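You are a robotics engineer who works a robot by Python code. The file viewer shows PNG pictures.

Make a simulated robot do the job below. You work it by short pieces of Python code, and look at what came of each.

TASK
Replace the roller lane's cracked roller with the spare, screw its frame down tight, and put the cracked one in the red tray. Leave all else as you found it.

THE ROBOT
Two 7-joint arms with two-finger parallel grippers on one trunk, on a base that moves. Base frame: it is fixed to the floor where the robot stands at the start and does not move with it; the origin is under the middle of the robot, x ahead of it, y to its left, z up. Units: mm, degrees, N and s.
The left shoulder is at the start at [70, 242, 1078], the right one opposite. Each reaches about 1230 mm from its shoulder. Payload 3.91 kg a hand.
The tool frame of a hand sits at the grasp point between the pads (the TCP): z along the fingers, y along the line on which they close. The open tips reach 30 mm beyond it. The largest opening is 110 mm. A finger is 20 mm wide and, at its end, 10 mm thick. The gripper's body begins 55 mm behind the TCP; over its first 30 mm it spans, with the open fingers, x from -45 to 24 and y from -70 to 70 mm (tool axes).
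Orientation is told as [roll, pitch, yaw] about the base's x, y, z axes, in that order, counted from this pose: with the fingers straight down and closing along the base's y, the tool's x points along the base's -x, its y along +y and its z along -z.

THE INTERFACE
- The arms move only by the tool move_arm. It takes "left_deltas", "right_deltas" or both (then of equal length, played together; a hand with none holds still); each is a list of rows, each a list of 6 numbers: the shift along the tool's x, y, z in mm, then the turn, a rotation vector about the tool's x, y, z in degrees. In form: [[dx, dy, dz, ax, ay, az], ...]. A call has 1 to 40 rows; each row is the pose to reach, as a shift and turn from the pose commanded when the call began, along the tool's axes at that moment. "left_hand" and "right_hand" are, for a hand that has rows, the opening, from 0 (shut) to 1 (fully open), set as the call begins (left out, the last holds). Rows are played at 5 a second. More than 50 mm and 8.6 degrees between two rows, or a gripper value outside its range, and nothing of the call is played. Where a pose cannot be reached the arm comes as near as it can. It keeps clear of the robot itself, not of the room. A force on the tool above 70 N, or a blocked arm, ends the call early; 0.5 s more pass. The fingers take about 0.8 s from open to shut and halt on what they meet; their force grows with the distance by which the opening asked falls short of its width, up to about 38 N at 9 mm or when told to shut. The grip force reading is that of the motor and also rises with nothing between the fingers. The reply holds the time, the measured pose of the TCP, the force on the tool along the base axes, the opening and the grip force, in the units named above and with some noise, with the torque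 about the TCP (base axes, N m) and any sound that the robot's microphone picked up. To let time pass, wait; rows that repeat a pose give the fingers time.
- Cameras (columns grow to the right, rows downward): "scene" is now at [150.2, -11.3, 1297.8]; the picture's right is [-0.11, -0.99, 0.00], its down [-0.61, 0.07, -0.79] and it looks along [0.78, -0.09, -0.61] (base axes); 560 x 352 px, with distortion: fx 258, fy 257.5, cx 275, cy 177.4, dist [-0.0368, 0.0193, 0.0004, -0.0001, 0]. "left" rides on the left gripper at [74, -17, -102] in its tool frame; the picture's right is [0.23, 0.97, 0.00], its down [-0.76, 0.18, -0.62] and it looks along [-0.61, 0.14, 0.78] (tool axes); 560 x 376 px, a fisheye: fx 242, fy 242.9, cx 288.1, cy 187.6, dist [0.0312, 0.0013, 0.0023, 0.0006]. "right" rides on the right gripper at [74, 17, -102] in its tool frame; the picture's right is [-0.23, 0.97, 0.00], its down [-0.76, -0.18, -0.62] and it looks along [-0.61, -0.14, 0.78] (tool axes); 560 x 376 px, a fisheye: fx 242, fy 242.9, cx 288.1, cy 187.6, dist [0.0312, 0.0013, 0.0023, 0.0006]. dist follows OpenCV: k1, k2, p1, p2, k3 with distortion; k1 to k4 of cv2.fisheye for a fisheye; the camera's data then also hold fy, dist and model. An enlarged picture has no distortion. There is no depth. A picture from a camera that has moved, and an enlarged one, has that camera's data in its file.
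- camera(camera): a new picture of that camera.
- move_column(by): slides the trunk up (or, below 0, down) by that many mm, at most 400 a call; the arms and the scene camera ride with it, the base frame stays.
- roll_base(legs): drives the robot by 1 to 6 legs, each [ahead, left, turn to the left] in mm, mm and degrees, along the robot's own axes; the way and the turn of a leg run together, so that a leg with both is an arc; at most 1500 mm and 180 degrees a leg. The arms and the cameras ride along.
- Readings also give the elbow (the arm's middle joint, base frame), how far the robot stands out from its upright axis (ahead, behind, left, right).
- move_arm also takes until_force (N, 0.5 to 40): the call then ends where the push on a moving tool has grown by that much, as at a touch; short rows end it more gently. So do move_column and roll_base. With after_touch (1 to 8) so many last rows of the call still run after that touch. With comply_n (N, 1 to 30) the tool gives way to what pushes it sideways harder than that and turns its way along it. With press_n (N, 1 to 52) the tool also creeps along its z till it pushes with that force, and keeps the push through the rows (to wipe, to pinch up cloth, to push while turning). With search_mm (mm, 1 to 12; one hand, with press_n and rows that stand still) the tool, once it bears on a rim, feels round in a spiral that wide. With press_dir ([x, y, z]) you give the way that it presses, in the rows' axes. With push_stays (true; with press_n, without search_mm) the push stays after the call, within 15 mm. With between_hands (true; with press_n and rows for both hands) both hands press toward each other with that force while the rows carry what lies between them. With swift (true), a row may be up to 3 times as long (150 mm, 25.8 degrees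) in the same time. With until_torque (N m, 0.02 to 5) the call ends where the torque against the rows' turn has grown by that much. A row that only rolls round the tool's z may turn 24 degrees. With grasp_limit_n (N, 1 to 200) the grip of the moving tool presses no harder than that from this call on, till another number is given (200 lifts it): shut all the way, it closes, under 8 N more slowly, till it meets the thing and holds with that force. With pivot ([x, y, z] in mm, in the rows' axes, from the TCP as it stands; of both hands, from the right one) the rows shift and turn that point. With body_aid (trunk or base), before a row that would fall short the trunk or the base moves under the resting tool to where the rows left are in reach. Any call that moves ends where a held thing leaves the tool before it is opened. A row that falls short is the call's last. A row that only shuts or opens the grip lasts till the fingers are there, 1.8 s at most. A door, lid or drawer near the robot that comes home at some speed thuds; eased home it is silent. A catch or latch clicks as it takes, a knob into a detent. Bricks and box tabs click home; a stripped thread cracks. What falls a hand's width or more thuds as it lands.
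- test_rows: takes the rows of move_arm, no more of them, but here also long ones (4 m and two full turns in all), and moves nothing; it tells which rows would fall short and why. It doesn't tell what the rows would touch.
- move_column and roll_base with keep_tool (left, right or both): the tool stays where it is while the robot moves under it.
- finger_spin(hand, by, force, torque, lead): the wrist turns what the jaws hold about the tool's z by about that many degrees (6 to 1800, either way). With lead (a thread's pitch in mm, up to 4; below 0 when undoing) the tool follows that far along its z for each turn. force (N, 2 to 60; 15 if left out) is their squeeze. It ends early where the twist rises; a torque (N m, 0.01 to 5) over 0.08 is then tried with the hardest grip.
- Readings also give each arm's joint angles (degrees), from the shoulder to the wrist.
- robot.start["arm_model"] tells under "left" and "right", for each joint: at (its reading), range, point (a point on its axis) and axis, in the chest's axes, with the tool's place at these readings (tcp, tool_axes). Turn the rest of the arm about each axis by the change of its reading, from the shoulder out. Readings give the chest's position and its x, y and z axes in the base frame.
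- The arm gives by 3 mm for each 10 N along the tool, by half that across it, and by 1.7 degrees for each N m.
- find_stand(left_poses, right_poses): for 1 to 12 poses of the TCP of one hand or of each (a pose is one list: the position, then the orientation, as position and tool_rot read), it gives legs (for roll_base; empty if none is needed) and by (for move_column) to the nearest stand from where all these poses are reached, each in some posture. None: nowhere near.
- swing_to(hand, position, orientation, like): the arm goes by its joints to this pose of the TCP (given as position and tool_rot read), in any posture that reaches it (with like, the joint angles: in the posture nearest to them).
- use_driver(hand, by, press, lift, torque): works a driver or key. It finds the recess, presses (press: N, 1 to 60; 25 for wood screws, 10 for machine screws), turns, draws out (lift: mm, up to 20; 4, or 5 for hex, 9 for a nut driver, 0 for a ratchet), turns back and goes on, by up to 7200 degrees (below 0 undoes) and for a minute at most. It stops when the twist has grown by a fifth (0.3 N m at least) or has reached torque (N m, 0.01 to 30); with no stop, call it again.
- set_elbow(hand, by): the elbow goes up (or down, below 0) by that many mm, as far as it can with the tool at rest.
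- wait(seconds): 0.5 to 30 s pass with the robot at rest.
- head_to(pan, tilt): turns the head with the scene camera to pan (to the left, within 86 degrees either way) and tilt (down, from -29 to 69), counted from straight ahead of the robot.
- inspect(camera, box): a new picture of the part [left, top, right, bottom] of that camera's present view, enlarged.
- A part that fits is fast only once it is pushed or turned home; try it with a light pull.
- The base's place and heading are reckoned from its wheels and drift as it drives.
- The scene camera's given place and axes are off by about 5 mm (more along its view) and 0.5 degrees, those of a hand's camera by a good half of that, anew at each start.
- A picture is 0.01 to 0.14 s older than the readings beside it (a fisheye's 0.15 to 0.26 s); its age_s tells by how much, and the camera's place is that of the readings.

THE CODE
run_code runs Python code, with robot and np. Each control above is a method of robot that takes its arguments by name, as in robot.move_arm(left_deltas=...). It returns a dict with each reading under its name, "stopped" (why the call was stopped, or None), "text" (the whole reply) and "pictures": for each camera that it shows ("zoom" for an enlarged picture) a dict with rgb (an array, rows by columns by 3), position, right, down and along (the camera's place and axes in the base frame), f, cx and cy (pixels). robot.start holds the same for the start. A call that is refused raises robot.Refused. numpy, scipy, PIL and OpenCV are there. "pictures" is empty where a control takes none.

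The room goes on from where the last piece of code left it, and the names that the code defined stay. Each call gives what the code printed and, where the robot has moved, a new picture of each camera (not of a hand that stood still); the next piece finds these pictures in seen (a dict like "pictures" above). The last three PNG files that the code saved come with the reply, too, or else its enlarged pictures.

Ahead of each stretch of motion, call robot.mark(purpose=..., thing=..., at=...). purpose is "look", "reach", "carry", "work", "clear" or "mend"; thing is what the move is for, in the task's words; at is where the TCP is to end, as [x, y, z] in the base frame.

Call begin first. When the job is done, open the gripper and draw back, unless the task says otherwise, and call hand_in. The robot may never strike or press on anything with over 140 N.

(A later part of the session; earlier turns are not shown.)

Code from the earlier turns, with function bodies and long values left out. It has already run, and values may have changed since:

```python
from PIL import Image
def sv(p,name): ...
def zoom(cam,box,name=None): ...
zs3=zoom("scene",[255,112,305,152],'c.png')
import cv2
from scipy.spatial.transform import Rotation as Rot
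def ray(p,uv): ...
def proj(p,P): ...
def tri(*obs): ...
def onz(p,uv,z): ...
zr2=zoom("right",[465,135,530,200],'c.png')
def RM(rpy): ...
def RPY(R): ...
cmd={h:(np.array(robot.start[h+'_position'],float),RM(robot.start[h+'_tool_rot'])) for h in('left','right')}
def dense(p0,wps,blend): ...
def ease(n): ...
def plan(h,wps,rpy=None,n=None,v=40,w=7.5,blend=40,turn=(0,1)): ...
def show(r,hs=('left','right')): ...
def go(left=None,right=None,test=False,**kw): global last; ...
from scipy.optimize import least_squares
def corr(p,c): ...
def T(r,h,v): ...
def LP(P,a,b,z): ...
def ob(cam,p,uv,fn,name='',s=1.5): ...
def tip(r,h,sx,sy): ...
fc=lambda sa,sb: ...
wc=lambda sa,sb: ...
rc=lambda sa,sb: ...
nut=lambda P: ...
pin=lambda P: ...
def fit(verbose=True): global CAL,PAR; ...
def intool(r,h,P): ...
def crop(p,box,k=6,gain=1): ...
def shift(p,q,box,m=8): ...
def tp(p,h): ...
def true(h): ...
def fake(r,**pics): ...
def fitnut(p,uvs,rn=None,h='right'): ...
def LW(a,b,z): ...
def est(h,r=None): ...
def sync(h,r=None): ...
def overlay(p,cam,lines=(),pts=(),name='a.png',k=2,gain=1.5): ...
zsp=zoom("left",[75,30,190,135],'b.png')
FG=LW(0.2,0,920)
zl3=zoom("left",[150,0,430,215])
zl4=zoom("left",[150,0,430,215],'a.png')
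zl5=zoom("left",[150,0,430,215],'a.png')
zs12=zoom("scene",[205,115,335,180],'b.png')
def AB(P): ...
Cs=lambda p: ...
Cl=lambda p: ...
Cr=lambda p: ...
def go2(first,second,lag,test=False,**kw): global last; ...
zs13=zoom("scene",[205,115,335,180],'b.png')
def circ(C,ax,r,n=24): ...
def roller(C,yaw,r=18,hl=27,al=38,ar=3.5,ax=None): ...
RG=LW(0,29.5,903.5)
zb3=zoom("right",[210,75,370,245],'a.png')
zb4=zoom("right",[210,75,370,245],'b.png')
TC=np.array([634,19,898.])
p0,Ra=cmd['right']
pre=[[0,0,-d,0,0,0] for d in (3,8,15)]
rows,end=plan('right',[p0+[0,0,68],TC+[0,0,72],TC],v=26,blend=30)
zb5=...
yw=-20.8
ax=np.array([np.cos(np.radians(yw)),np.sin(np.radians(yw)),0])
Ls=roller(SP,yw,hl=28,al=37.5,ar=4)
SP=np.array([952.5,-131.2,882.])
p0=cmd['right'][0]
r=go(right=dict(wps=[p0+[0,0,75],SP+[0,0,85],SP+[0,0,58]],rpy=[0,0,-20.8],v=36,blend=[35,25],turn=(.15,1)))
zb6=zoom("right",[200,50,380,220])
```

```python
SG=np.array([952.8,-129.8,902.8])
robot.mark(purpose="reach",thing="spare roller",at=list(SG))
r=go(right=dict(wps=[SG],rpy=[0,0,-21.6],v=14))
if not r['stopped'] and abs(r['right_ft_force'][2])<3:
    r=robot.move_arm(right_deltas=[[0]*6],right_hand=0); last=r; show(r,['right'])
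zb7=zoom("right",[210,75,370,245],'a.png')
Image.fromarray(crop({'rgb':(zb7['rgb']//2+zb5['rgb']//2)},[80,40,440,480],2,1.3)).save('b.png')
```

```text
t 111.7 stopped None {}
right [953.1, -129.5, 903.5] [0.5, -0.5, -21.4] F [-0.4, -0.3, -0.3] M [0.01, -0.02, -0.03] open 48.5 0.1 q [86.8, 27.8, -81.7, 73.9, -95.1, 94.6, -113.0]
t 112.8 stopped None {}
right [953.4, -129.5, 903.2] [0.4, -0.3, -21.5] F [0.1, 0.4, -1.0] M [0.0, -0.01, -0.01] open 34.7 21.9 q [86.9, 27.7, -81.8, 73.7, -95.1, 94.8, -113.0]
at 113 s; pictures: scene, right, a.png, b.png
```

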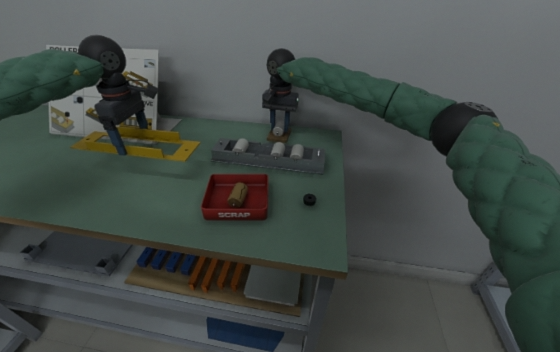

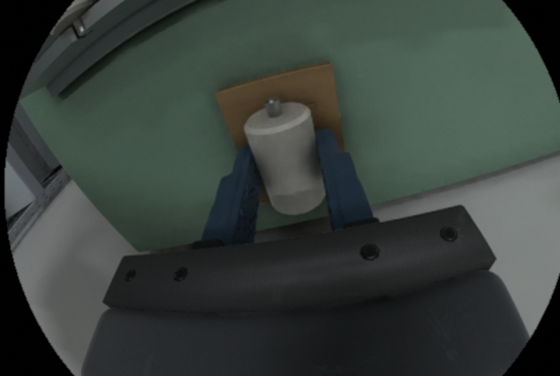

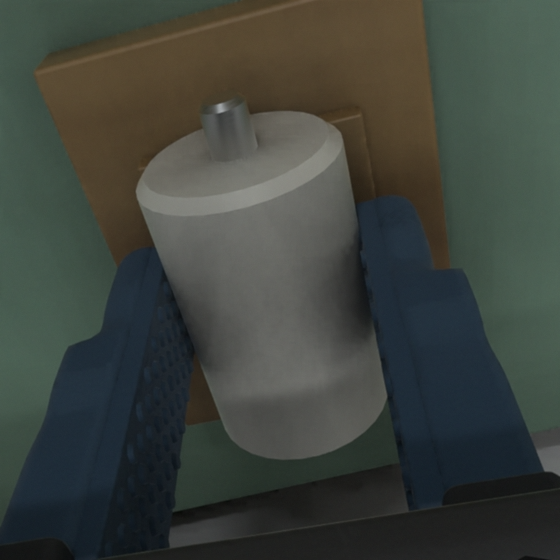

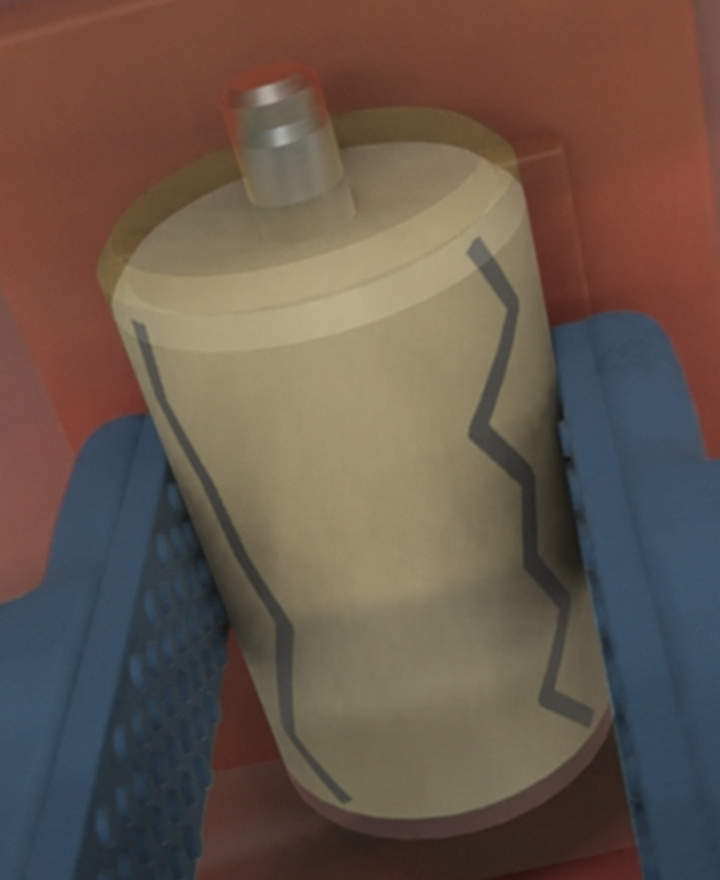

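```python
def toolpt(p,uv,z,h='right'):
    P,R=tp(p,h); o,d=ray(corr(p,CAL[h]),uv); o=R.T@(o-P); d=R.T@d; return o+d*(z-o[2])/d[2]
for n,p,a,b,c in(('old',zb5,(216,80),(243,186),(310,447)),('new',zb7,(223,102),(247,205),(312,457))):
    print(n,'axle end',toolpt(p,a,21.5),'top near',toolpt(p,b,3.5),'top far',toolpt(p,c,3.5))
print('near wall inner',toolpt(zb4,(262,122),17.7),toolpt(zb4,(192,142),17.7),toolpt(zb4,(478,70),17.7),'outer',toolpt(zb4,(252,70),17.7),toolpt(zb4,(176,90),17.7))
print('far wall inner',toolpt(zb3,(190,434),17.7),toolpt(zb3,(410,396),17.7),'outer',toolpt(zb3,(190,462),17.7),toolpt(zb3,(410,423),17.7))
p0=cmd['right'][0]
axl=LW(1,0,0)-LW(0,0,0); axb=LW(0,1,0)-LW(0,0,0)
RT=RG-2.5*axl-0.4*axb
robot.mark(purpose="carry",thing="spare roller",at=list(RT))
r=go(right=dict(wps=[p0+[0,0,55],RT+[0,0,55],RT+[0,0,27]],rpy=[0,0,-18.2],v=22,blend=[30,20],turn=(.2,.85)))
zb8=zoom("right",[210,75,370,245],'a.png'); zb8w=zoom("right",[130,30,440,250],'b.png'); print(shift(zb7,zb8,[160,130,320,230],20),est('right')[0],cmd['right'][0])
```

```text
old axle end [38.94  0.35 21.5 ] top near [28.66  2.52  3.5 ] top far [-24.65   1.45   3.5 ]
new axle end [35.44  0.49 21.5 ] top near [25.67  2.33  3.5 ] top far [-27.32   1.29   3.5 ]
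near wall inner [32.2   6.09 17.7 ] [31.71 -5.47 17.7 ] [32.24 39.35 17.7 ] outer [40.09  6.5  17.7 ] [39.95 -5.44 17.7 ]
far wall inner [-28.5  -24.69  17.7 ] [-28.92  21.96  17.7 ] outer [-36.49 -27.2   17.7 ] [-36.3   21.09  17.7 ]
t 115.6 stopped None {}
right [818.9, -48.0, 929.3] [0.3, -0.4, -17.9] F [-0.6, 0.3, -0.8] M [-0.01, -0.04, 0.0] open 34.7 22.0 q [87.0, 29.9, -80.5, 94.4, -92.8, 97.4, -98.0]
(array([0., 0.]), 0.94) [819.19 -48.26 929.61] [819.56 -48.04 930.5 ]
at 116 s; pictures: scene, right, a.png, b.png
```

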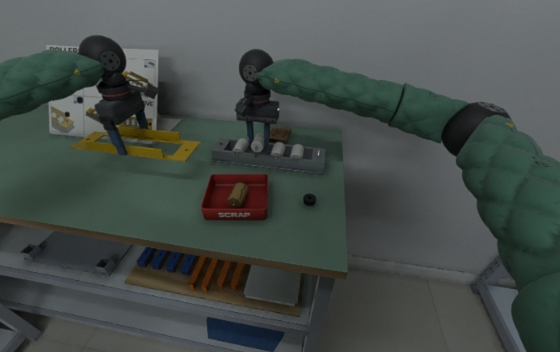

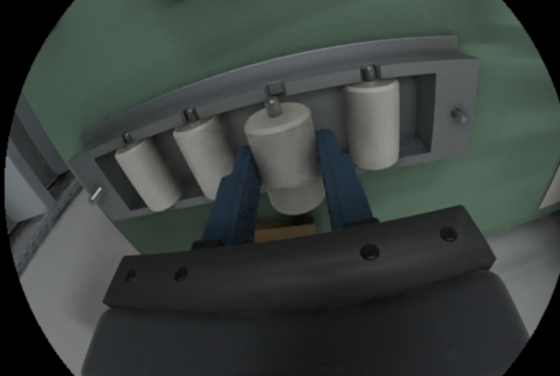

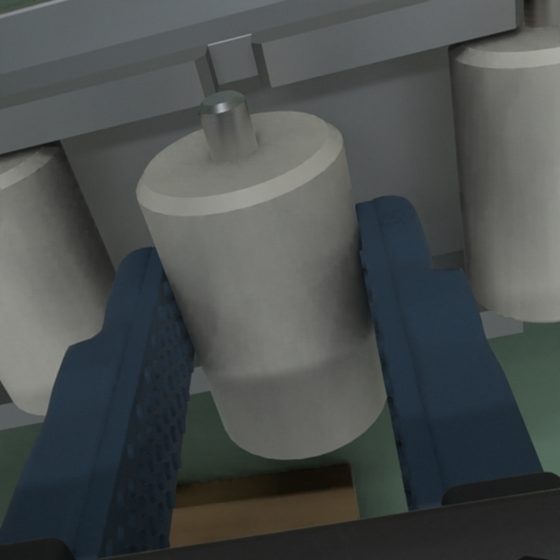

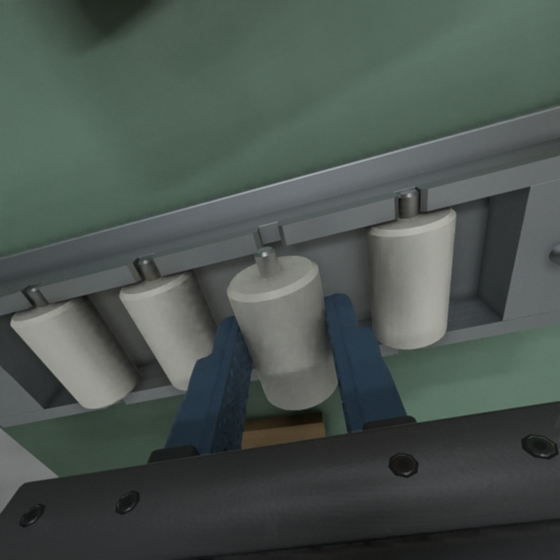

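```python
zw=929.6-886.3
print('inner',toolpt(zb8,(271,84),zw),toolpt(zb8,(448,43),zw),toolpt(zb8,(62,138),zw),'outer',toolpt(zb8,(261,43),zw),toolpt(zb8,(196,61),zw))
print('floor',toolpt(zb8,(208,45),zw+8),toolpt(zb8,(251,34),zw+8))
print('far outer',toolpt(zb8,(200,393),zw),toolpt(zb8,(500,335),zw),'far inner',toolpt(zb8,(196,368),zw),toolpt(zb8,(484,313),zw))
print(RPY(tp(zb8,'right')[1]),RPY(tp(zb4,'right')[1]))
```

```text
inner [30.02  7.03 43.3 ] [29.57 39.51 43.3 ] [ 29.57 -34.64  43.3 ] outer [37.34  6.95 43.3 ] [37.11 -5.26 43.3 ]
floor [37.42 -3.46 51.3 ] [37.41  4.95 51.3 ]
far outer [-38.09 -27.42  43.3 ] [-37.6   45.77  43.3 ] far inner [-30.35 -26.07  43.3 ] [-30.5   42.49  43.3 ]
[  0.36  -0.17 -17.98] [ -0.23   0.01 -18.48]
at 116 s; pictures: none, as the robot has not moved
```

```python
robot.mark(purpose="carry",thing="spare roller",at=[818.5,-47.7,903.5])
rows=[[0.85*min(1,d/3),0.35*min(1,d/3),d,0,0,0.25*min(1,d/3)] for d in (1.5,3,6,10,14,17,19.5,22,24,25.5,27,28.5)]
r=robot.move_arm(right_deltas=rows,until_force=4); last=r; show(r,['right']); sync('right'); print(cmd['right'][0])
zb9=zoom("right",[210,75,370,245],'a.png'); zs16=zoom("scene",[230,130,290,168],'b.png')
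```

```text
t 118.9 stopped stopped in row 12 (right hand): the force on the tool changed by as much as was asked; the commanded pose now lies on the row's line, as far along as the tool got {}
right [820.1, -48.5, 903.0] [0.3, -0.4, -18.4] F [0.7, 0.2, -0.5] M [-0.01, -0.01, 0.0] open 34.7 22.1 q [85.6, 29.9, -81.3, 94.5, -94.2, 96.1, -97.6]
[819.24 -47.49 903.55]
at 119 s; pictures: scene, right, a.png, b.png
```

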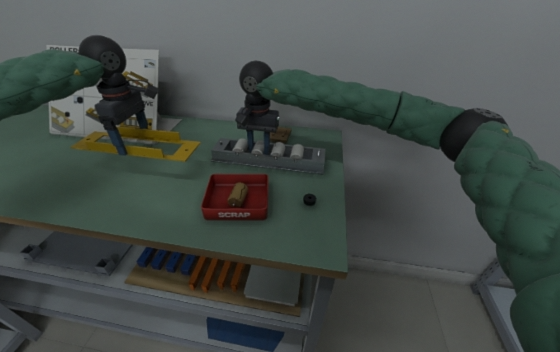

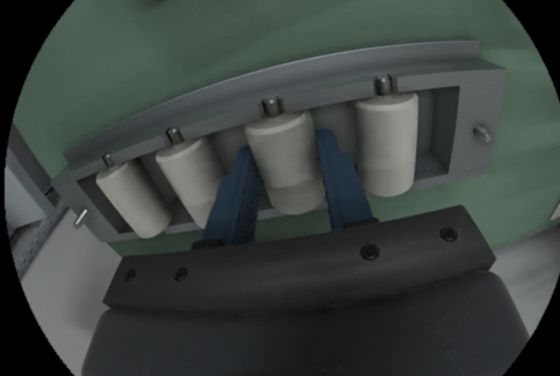

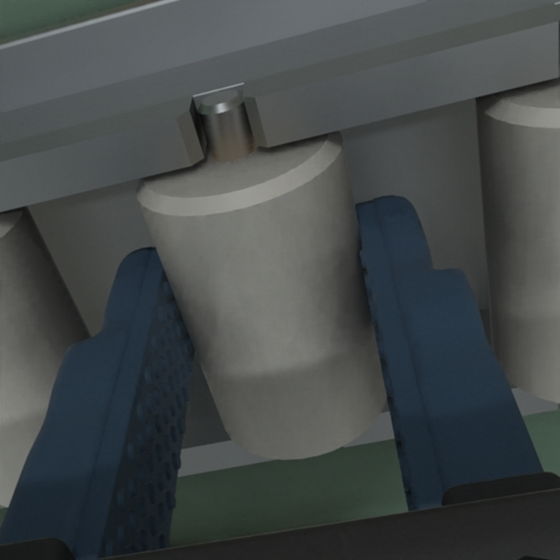

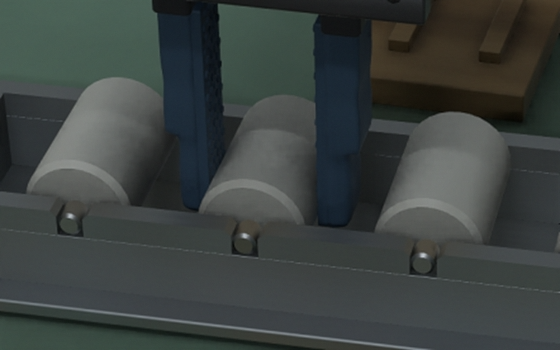

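```python
p0=cmd['right'][0]
robot.mark(purpose="clear",thing="spare roller",at=list(p0))
r=robot.move_arm(right_deltas=[[0]*6],right_hand=46/110); last=r
NH=np.array([607.7,-156.8,990])
robot.mark(purpose="reach",thing="nut of the roller lane's frame",at=list(NH))
r=go(right=dict(wps=[p0+[0,0,80],NH],rpy=[0,0,-18.2],v=30,blend=40))
zs17=zoom("scene",[205,115,335,180],'a.png'); zs18=zoom("scene",[230,130,290,168],'b.png')
print(shift(zs13,zs17,[30,140,100,240]),shift(zs13,zs17,[460,175,520,290]),zs13['position'],zs17['position'],zs12['position'],shift(zs12,zs17,[15,195,80,250]))
```

```text
t 122.3 stopped None {}
right [608.2, -157.3, 990.7] [0.2, -0.1, -18.4] F [1.1, 0.1, -0.6] M [0.03, 0.01, 0.03] open 45.9 0.1 q [88.9, 48.9, -75.3, 125.5, -83.0, 101.3, -84.5]
(array([-0.88,  0.75]), 0.991) (array([-2.  ,  0.12]), 0.825) [ 153.2   -8.3 1298.4] [ 151.5   -9.5 1298.7] [ 152.8  -12.8 1299.3] (array([ 6.12, -0.88]), 0.923)
at 122 s; pictures: scene, right, a.png, b.png
```

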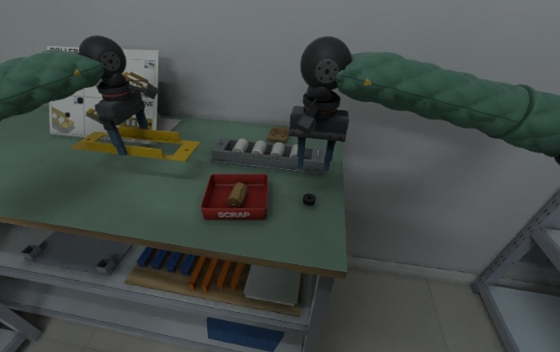

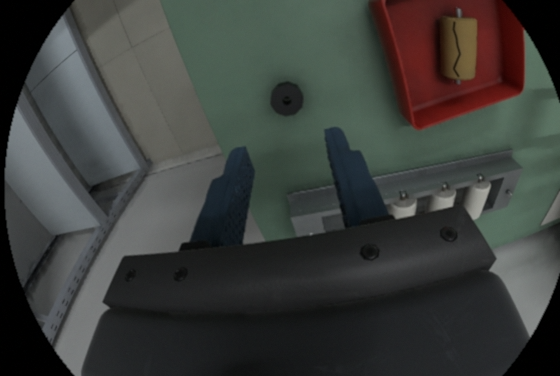

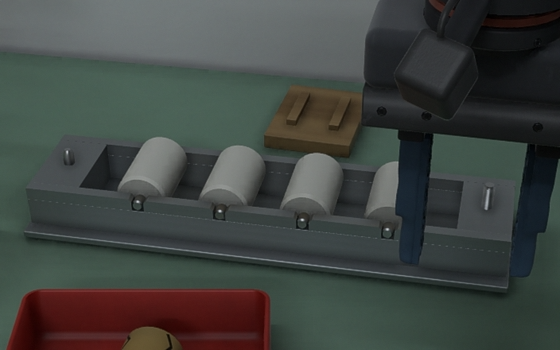

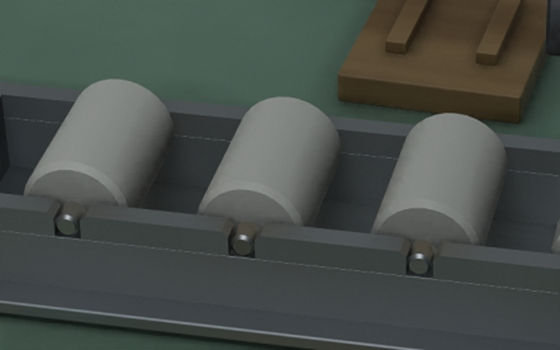

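```python
robot.mark(purpose="carry",thing="roller lane's frame",at=list(FG))
r=go(left=dict(wps=[LW(-8,30,970),FG+[0,0,32]],v=35,blend=25))
zl6=zoom("left",[150,0,430,215],'a.png')
zs19=zoom("scene",[205,115,335,180],'b.png'); print(est('left')[0],RPY(est('left')[1]))
print('frame in hand',shift(zl5,zl6,[500,55,548,110],10),shift(zl5,zl6,[150,300,225,345],10),'slots',shift(zl5,zl6,[412,140,445,205],20),shift(zl5,zl6,[355,298,378,340],20),shift(zl5,zl6,[285,470,308,495],15),'block',shift(zl5,zl6,[50,195,100,235],20))
```

```text
t 125.8 stopped None {}
left [814.4, -75.2, 951.7] [0.4, 0.0, 72.1] F [0.5, 0.2, -2.0] M [0.02, 0.03, -0.01] open 91.6 37.9 q [91.0, 18.3, -83.4, 87.6, -89.5, 96.9, -38.5]
[814.63 -75.54 951.42] [ 0.37  0.03 72.08]
frame in hand (array([0.12, 0.  ]), 0.995) (array([ 0.12, -0.5 ]), 0.966) slots (array([-0.12,  3.88]), 0.98) (array([0.75, 1.38]), 0.986) (array([ 1.25, -0.25]), 0.957) block (array([5.  , 3.38]), 0.983)
at 126 s; pictures: scene, left, a.png, b.png
```

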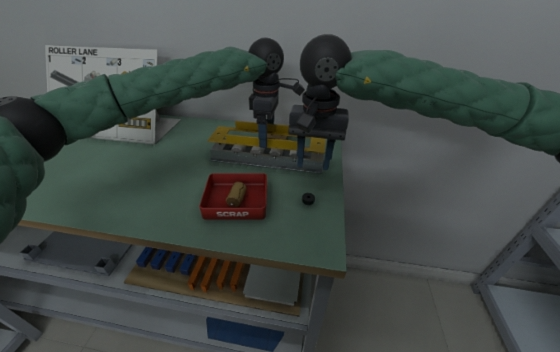

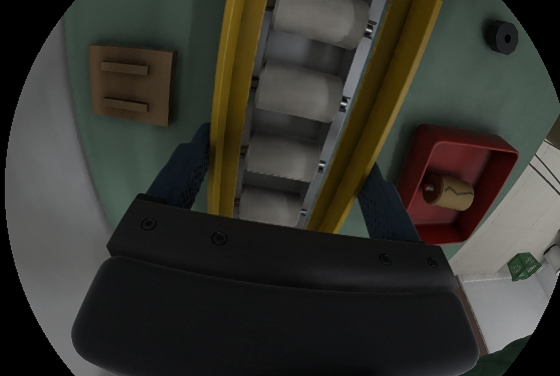

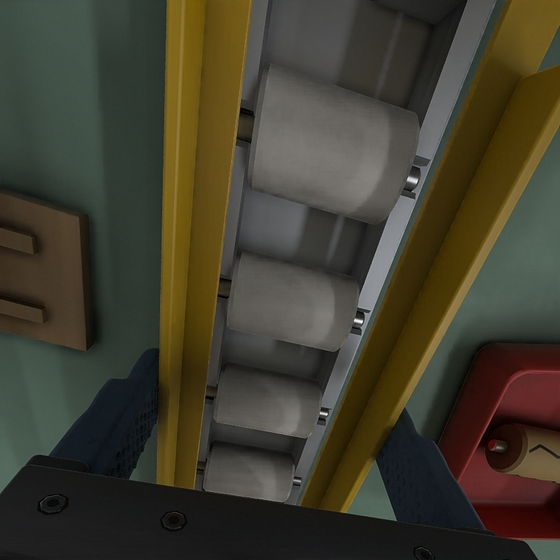

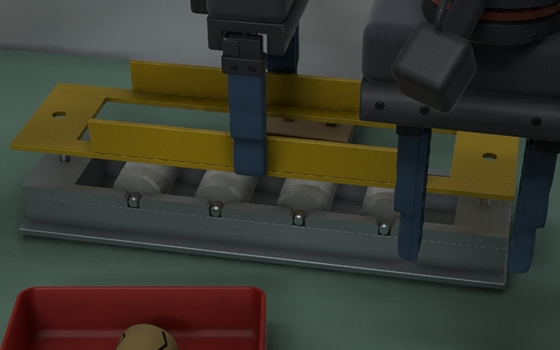

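```python
P5,R5=tp(zl5,'left')
uv=np.array([(425,170),(365,319),(297,482)],float); sh=np.array([(-0.12,3.88),(0.75,1.38),(1.25,-0.25)])
Pw=np.array([onz(Cl(zl5),u,884) for u in uv])
def rs(x):
    Rz=Rot.from_euler('z',x[3],degrees=True).as_matrix(); Q=(Pw-LW(0,0,884))@Rz.T+LW(x[0],x[1],884+x[2])
    return np.r_[(proj(Cl(zl5),Q)-uv-sh).ravel()/.3,x[3]/.3]
print('lane shift a,b,z,yaw vs lift-off',least_squares(rs,np.zeros(4)).x)
zp=zoom("scene",[203,128,243,165],'a.png'); zq=zoom("scene",[300,138,340,175],'b.png')
zlw=zoom("left",[230,0,420,20],'c.png'); print({k:v for k,v in zlw.items() if k!='rgb'})
```

```text
lane shift a,b,z,yaw vs lift-off [-1.18  1.04 -1.53  0.06]
{'position': array([ 809.1, -151.5, 1052.9]), 'right': array([-1.  ,  0.08,  0.01]), 'down': array([0.07, 0.78, 0.62]), 'along': array([ 0.05,  0.62, -0.78]), 'f': 530.2, 'cx': 159.4, 'cy': 779.7, 'age_s': 0.2}
at 126 s; pictures: a.png, b.png, c.png
```

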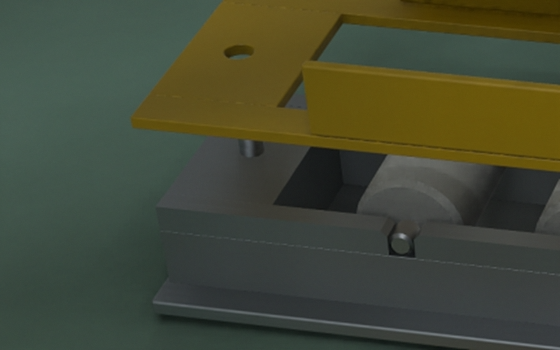

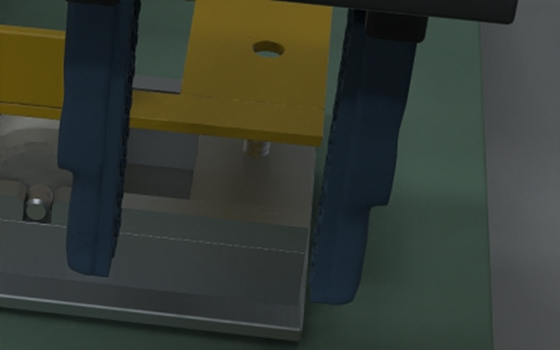

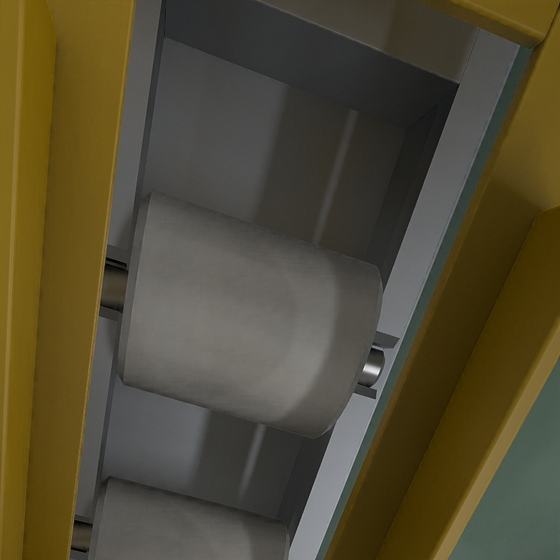

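```python
dz=tp(zlw,'left')[0][2]-920; print(tp(zlw,'left')[0],tp(zl5,'left')[0],tp(zl4,'left')[0],tp(zl3,'left')[0])
Image.fromarray(crop(zlw,[0,0,560,560],2,1.7)).save('a.png')
for dzz in (32,33.5):
  print(dzz,'pin hole',AB(onz(Cs(zp),(239,52),890.2+dzz)),'pin foot',AB(onz(Cs(zp),(251,151),886.3)),'stud hole',AB(onz(Cs(zq),(268.5,49),890.2+dzz)),'stud foot',AB(onz(Cs(zq),(256,151),886.3)))
```

```text
[814.85 -75.89 951.14] [814.33 -76.81 951.98] [814.25 -74.86 920.4 ] [814.1  -75.36 920.63]
32 pin hole [  1.68 149.49 922.2 ] pin foot [  0.62 150.08 886.3 ] stud hole [   1.11 -149.11  922.2 ] stud foot [   0.47 -149.05  886.3 ]
33.5 pin hole [ -0.91 148.3  923.7 ] pin foot [  0.62 150.08 886.3 ] stud hole [  -1.48 -149.1   923.7 ] stud foot [   0.47 -149.05  886.3 ]
at 126 s; pictures: a.png
```

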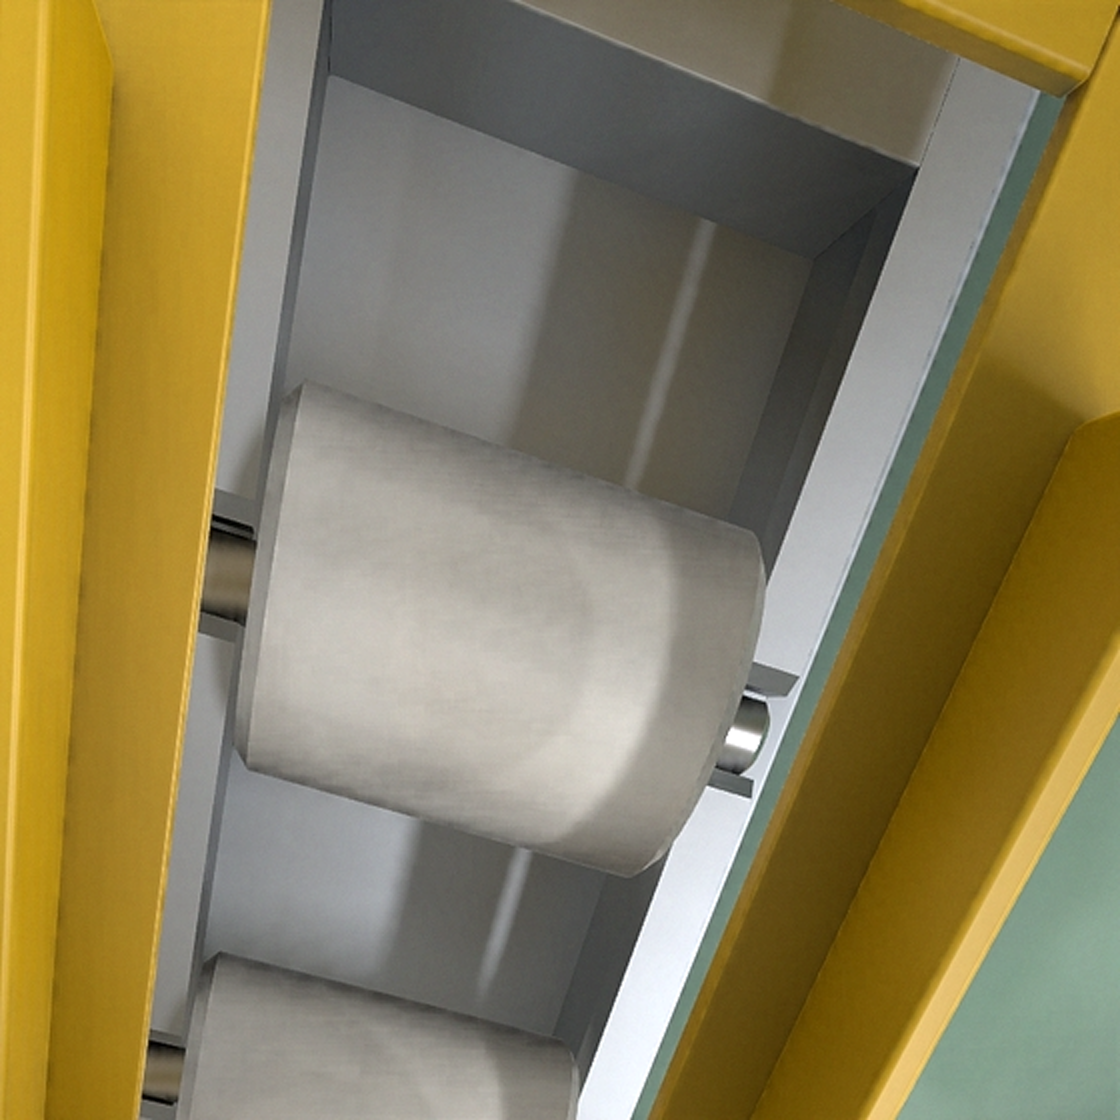

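```python
h=lambda u:(np.array(u)+.5)/2-.5
zfb=886.3+31.1
for n,z,uvs in(('frame',zfb,[(1062,96),(650,1119),(271,0),(139,1119)]),('base',zfb-32,[(918,167),(603,1005),(324,0),(196,978)]),('base',zfb-33.5,[(918,167),(603,1005),(324,0),(196,978)])):
    A=np.array([AB(onz(Cl(zlw),h(u),z))[:2] for u in uvs]); print(n,A.round(2).tolist(),A[:,0].mean())
```

```text
frame [[-29.02, -124.81], [-29.76, -44.84], [32.96, -114.67], [32.53, -30.46]] 1.6796199333491408
base [[-29.42, -129.46], [-28.29, -51.27], [30.83, -125.25], [29.66, -41.39]] 0.6973049193104668
base [[-29.86, -129.95], [-28.73, -51.07], [30.92, -125.7], [29.74, -41.1]] 0.5156959553365592
at 126 s; pictures: none, as the robot has not moved
```

```python
robot.mark(purpose="carry",thing="roller lane's frame",at=[812.2,-75.9,920])
rows=[[-0.3*min(1,d/6),1.1*min(1,d/6),d,0,0,0] for d in (2,6,10,13,15.5,18,21,24,27,29.5,31.5,33,34.5,36)]
r=robot.move_arm(left_deltas=rows,until_force=6); last=r; show(r,['left']); sync('left'); print(cmd['left'][0])
zl7=zoom("left",[150,0,430,215],'a.png'); zs20=zoom("scene",[205,115,335,180],'b.png')
```

```text
t 129.2 stopped stopped in row 14 (left hand): the force on the tool changed by as much as was asked; the commanded pose now lies on the row's line, as far along as the tool got {}
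left [812.9, -73.9, 919.2] [0.2, 0.0, 72.1] F [0.2, -1.6, -1.3] M [0.11, -0.01, -0.08] open 91.6 37.8 q [89.3, 18.6, -84.4, 88.3, -91.1, 95.2, -38.3]
[813.88 -74.92 919.81]
at 129 s; pictures: scene, left, a.png, b.png
```

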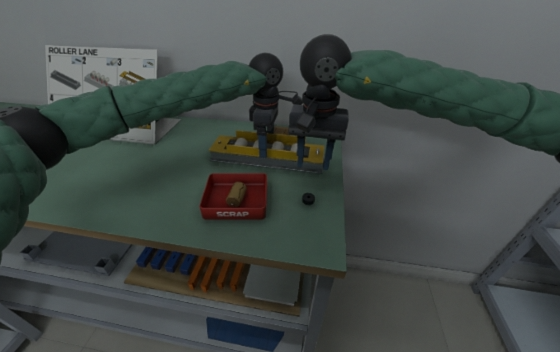

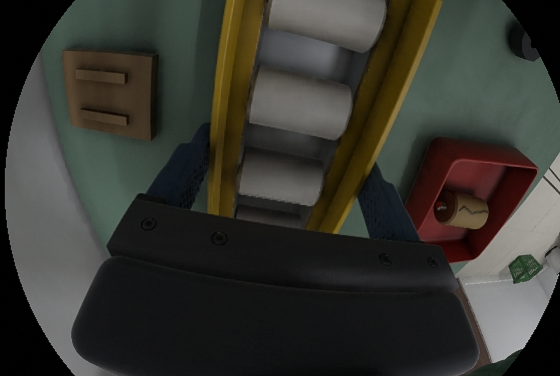

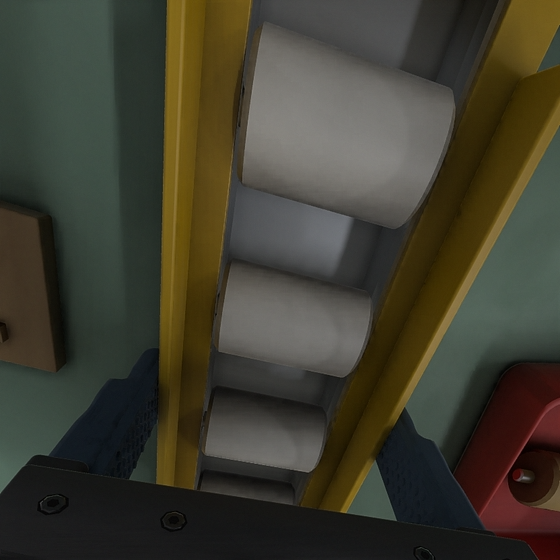

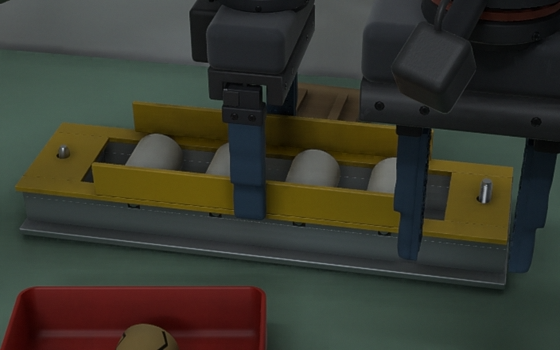

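```python
zn0=zoom("right",[255,70,320,130])
g=cv2.GaussianBlur(zn0['rgb'].astype(float),(0,0),1.5); m=(g[...,1]-g[...,0])<10
print('nut from above',onz(Cr(seen['right']) if 'right' in seen else Cr(robot.camera(camera='right')['pictures']['right']),(286.5,101),866.8))
p0=cmd['left'][0]; LH=np.array([800,165,1030.])
robot.mark(purpose="clear",thing="roller lane's frame",at=list(LH))
r=robot.move_arm(left_deltas=[[0]*6],left_hand=1); last=r
NG=np.array([608.3,-157.3,884.])
robot.mark(purpose="reach",thing="nut of the roller lane's frame",at=list(NG))
r=go2(('left',dict(wps=[p0+[0,0,95],LH],v=32,blend=45)),('right',dict(wps=[NG],rpy=[0,0,-18.2],v=18)),4)
za8=zoom("right",[235,110,345,220],'a.png'); zs21=zoom("scene",[205,115,335,180],'b.png'); print(est('right')[0])
```

```text
nut from above [ 608.2  -158.03  866.8 ]
t 133.3 stopped None {}
left [799.7, 165.4, 1030.9] [0.3, 0.1, 72.0] F [0.4, -0.9, 0.7] M [0.01, -0.01, -0.01] open 109.8 0.0 q [94.4, 40.0, -79.5, 98.1, -84.9, 102.7, -49.0]
right [608.6, -157.1, 885.4] [0.3, 0.0, -18.4] F [0.3, 0.5, -0.4] M [0.01, -0.02, 0.01] open 45.9 0.1 q [82.2, 49.8, -80.4, 126.7, -92.4, 95.5, -85.3]
[ 608.23 -156.85  885.22]
at 133 s; pictures: scene, right, left, a.png, b.png
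```

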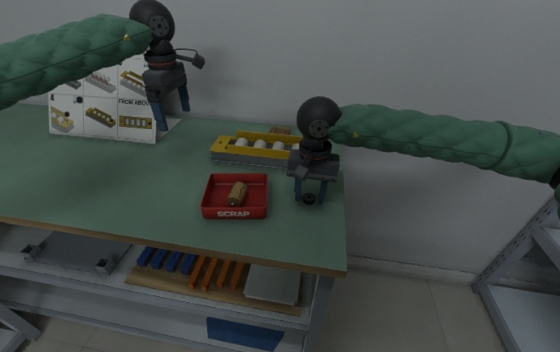

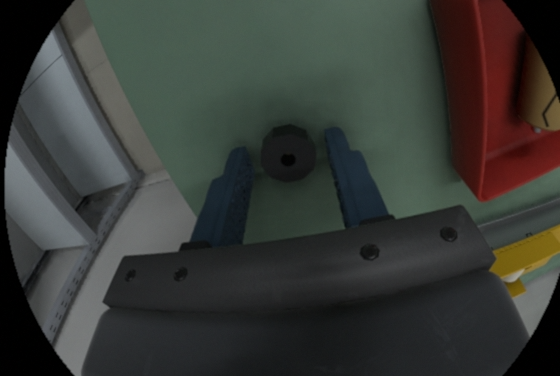

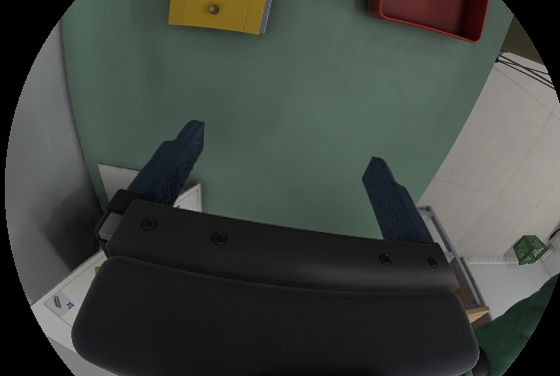

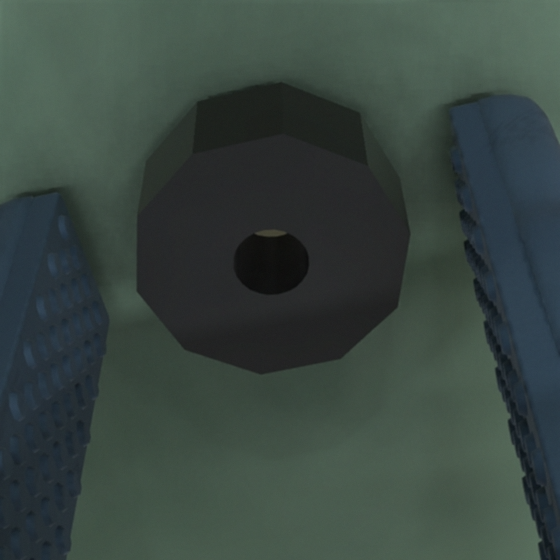

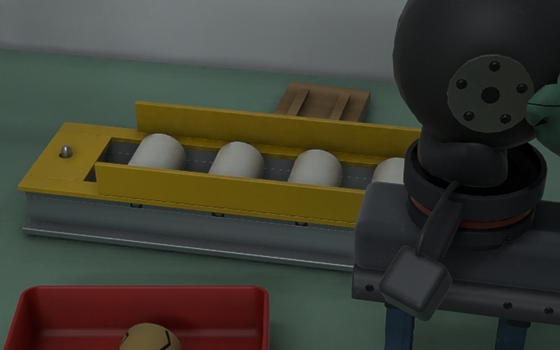

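```python
x8=fitnut(za8,[(194,152),(283,134),(366,163),(410,231),(398,306),(341,358),(263,374),(185,350),(138,290),(138,213)])
r=robot.move_arm(right_deltas=[[0]*6],right_hand=0,grasp_limit_n=200); last=r; show(r,['right'])
ST=np.array([766.2,-218.3,946.])
robot.mark(purpose="carry",thing="nut of the roller lane's frame",at=[766.2,-218.3,931])
r=go(right=dict(wps=[NG+[0,0,80],ST+[0,0,20],ST],v=24,blend=[40,18]))
za9=zoom("right",[205,60,375,230],'a.png'); za9n=zoom("right",[235,110,345,220],'c.png'); zs22=zoom("scene",[297,130,340,168],'b.png'); print(est('right')[0],tp(za9,'right')[0])
```

```text
in tool [  2.02   0.86  16.7  -18.43] world [ 606.25 -155.06  868.33] rms 1.05
t 134.3 stopped None {}
right [609.0, -157.8, 884.8] [0.3, 0.1, -18.3] F [-0.6, 0.2, 0.8] M [0.01, -0.01, 0.02] open 29.3 37.6 q [82.2, 49.8, -80.4, 126.6, -92.3, 95.6, -85.4]
t 137.1 stopped None {}
right [765.3, -219.6, 945.3] [0.3, 0.2, -18.3] F [-0.4, 0.6, -0.3] M [-0.01, -0.01, -0.02] open 29.3 38.5 q [85.4, 47.5, -77.1, 105.8, -90.7, 99.5, -103.7]
[ 765.3  -218.85  946.37] [ 765.3  -218.1   947.44]
at 137 s; pictures: scene, right, a.png, c.png, b.png
```

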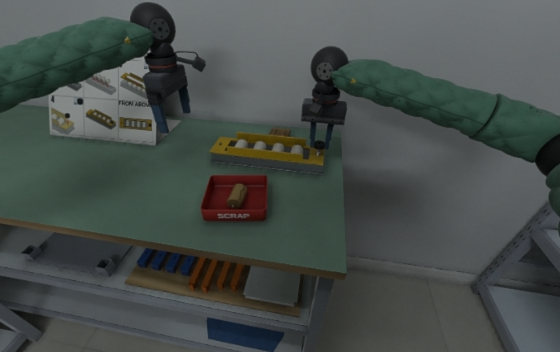

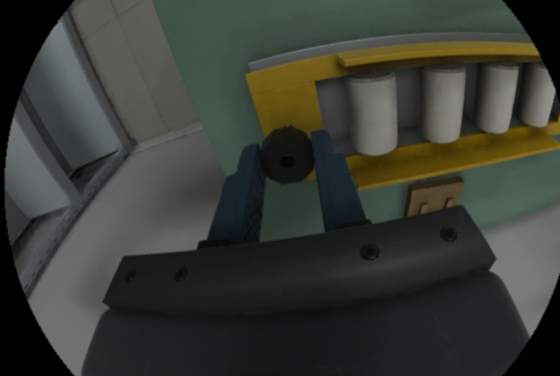

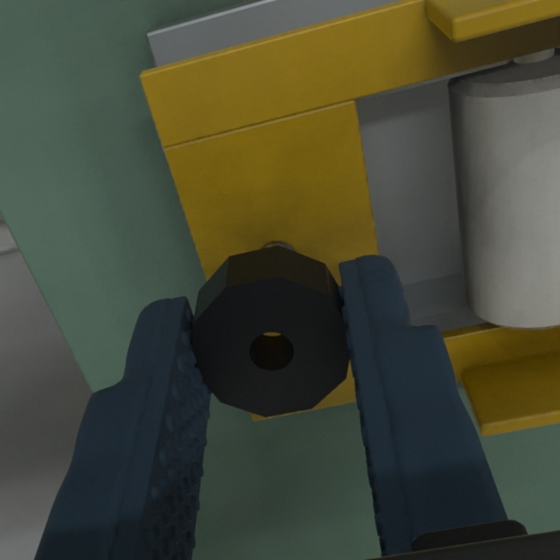

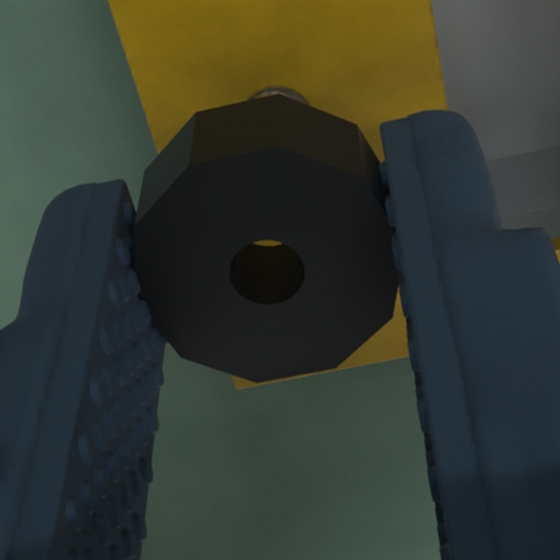

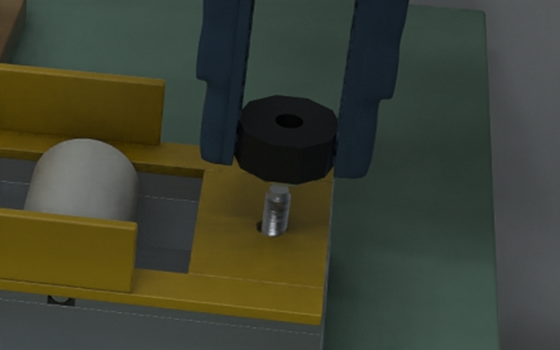

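```python
x9=fitnut(za9n,[(190,165),(278,148),(358,177),(400,244),(393,317),(336,368),(258,382),(181,358),(135,298),(135,224)])
P9,R9=tp(za9,'right')
mp=np.array([fc(-1,-1)(PAR),fc(1,-1)(PAR),wc(-1,-1)(PAR),LW(-PAR['ww'],-PAR['L'],PAR['zf'])]); uv=np.array([(139.5,73),(252.5,421.5),(355.5,100),(164,148)])
hc=LW(0,-PAR['sp'],PAR['zf'])
def rs(x): return (proj(Cr(za9),(mp-hc)@Rot.from_euler('z',x[3],degrees=True).as_matrix().T+hc+x[:3])-uv).ravel()
s=least_squares(rs,np.zeros(4)); print(s.x,s.fun.round(1)); hw=hc+s.x[:3]
nw=P9+R9@x9[:3]; nb=P9+R9@(x9[:3]+[0,0,18]); print('hole',AB(hw),'nut top',AB(nw),'nut bottom',AB(nb))
print('scene: stud foot',AB(onz(Cs(zs22),(274.5,228),890.2)),'stud top',AB(onz(Cs(zs22),(279,187),903.5)),'hole',AB(onz(Cs(zs22),(272,227),890.2)),[AB(onz(Cs(zs22),(289,120.5),z)) for z in(927,928,929,930)])
Image.fromarray(crop(zs22,[225,85,350,250],5,2)).save('a.png'); Image.fromarray(crop(za9n,[230,60,330,130],8,2)).save('b.png')
```

```text
in tool [  0.    -0.22  17.92 -18.17] world [ 765.18 -218.21  929.52] rms 1.55
[-0.66  1.58 -0.37 -0.23] [ 0.2  0.2 -0.1  0.1 -0.  -0.2 -0.1 -0.1]
hole [  -1.12 -147.99  889.81] nut top [  -1.   -149.54  929.52] nut bottom [  -1.07 -149.46  911.52]
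scene: stud foot [  -0.64 -149.15  890.2 ] stud top [   2.53 -148.98  903.5 ] hole [  -0.21 -148.33  890.2 ] [array([   3.67, -149.53,  927.  ]), array([   1.94, -149.52,  928.  ]), array([   0.21, -149.51,  929.  ]), array([  -1.52, -149.5 ,  930.  ])]
at 137 s; pictures: a.png, b.png
```

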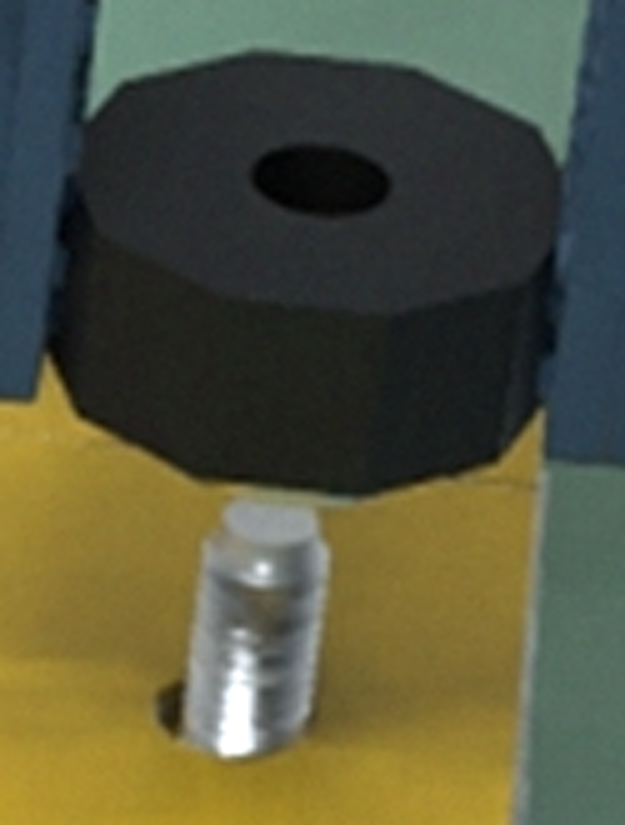

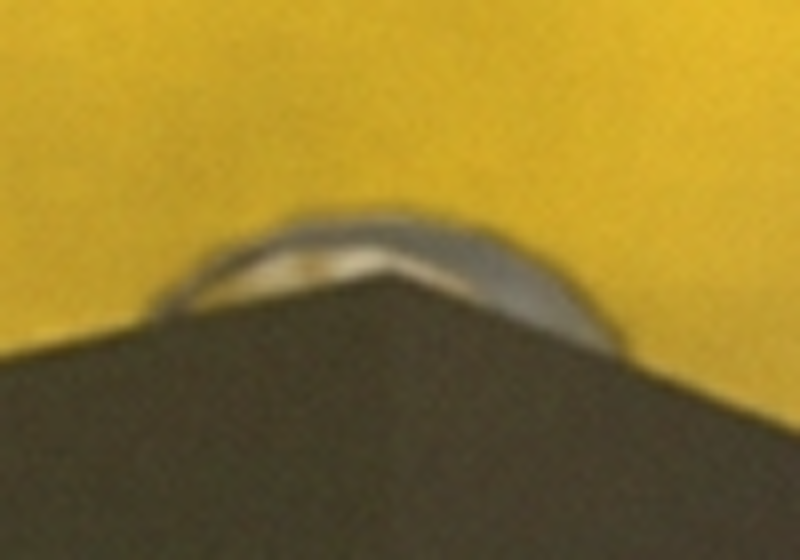

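```python
robot.mark(purpose="carry",thing="nut of the roller lane's frame",at=[766.2,-217.9,930])
rows=[[0,0.45*min(1,d/3),d,0,0,0] for d in (1.5,3,5,7,9,11,13,15,16.5,18,19.5)]
r=robot.move_arm(right_deltas=rows,until_force=4); last=r; show(r,['right']); sync('right'); print(cmd['right'][0])
za10=zoom("right",[235,110,345,220],'a.png'); zs23=zoom("scene",[297,130,340,168],'b.png'); print(shift(za9n,za10,[225,230,315,315],20),shift(zs22,zs23,[268,105,310,135],70))
```

```text
t 139.7 stopped stopped in row 11 (right hand): the force on the tool changed by as much as was asked; the commanded pose now lies on the row's line, as far along as the tool got {}
right [766.7, -219.0, 928.9] [0.2, 0.1, -18.3] F [-0.3, -2.0, -0.4] M [-0.06, 0.04, 0.01] open 29.3 38.2 q [84.4, 47.5, -77.6, 105.8, -91.8, 98.7, -103.9]
[ 766.78 -219.2   929.43]
(array([ 0.38, -1.38]), 0.731) (array([-6.5 , 44.25]), 0.987)
at 140 s; pictures: scene, right, a.png, b.png
```

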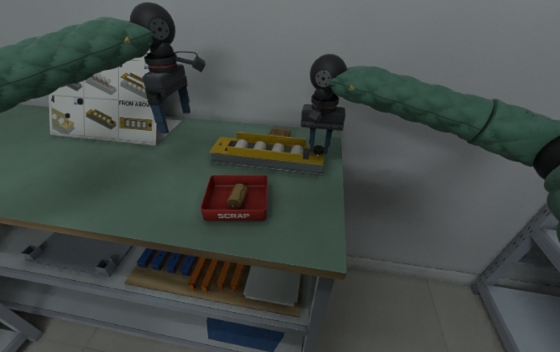

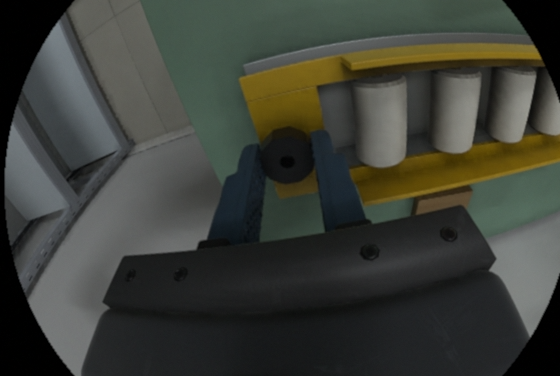

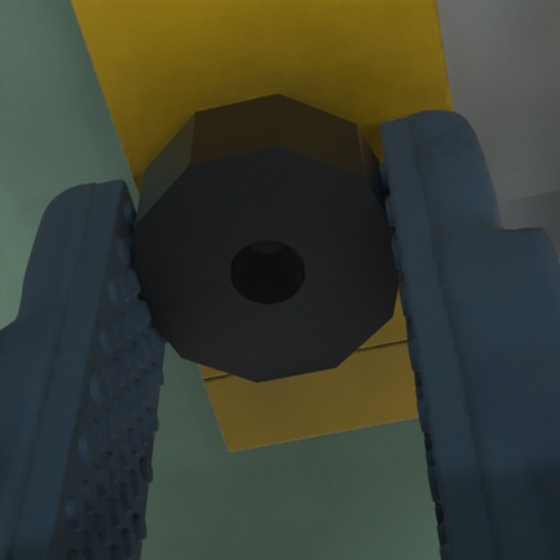

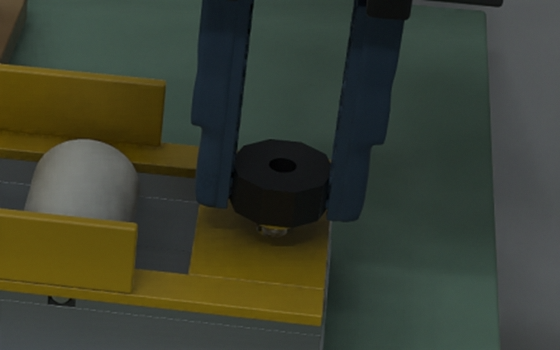

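```python
robot.mark(purpose="work",thing="nut of the roller lane's frame",at=[766.3,-218.5,925])
r=robot.finger_spin(hand="right",by=1080,force=20,lead=1.25); last=r
print(r['text'][-300:]); show(r,['right'])
za11=zoom("right",[235,110,345,220],'a.png'); zs24=zoom("scene",[297,130,340,168],'b.png')
print(est('right')[0],'hole',shift(zs23,zs24,[262,150,304,180],25),'lane',shift(zs23,zs24,[30,270,140,315]),shift(zs23,zs24,[280,280,335,330]))
```

```text
left (down, up): [-527.0, 413.0]
robot x, y, heading: [2.3, 0.4, 0.1]
stands out: [869.0, 270.0, 652.0, 695.0]
chest position: [11.8, 0.2, 1081.5]
chest axes: [[0.9999, -0.0001, -0.0105], [0.0002, 1.0, 0.0004], [0.0105, -0.0004, 0.9999]]
head pan, tilt: [-6.5, 37.4]
fingers rolled: 1080.0
strokes: 7
t 181.1 stopped None {}
right [766.0, -218.1, 927.1] [-0.2, 0.2, 161.2] F [0.8, -0.1, 0.7] M [0.03, 0.0, -0.02] open 45.6 0.1 q [72.7, 44.6, -62.3, 106.0, -98.7, 107.3, 75.8]
[ 765.56 -218.47  927.03] hole (array([-2.  , 10.62]), 0.981) lane (array([-0.5,  0.5]), 0.981) (array([-0.62,  0.38]), 0.989)
at 181 s; pictures: scene, right, a.png, b.png
```

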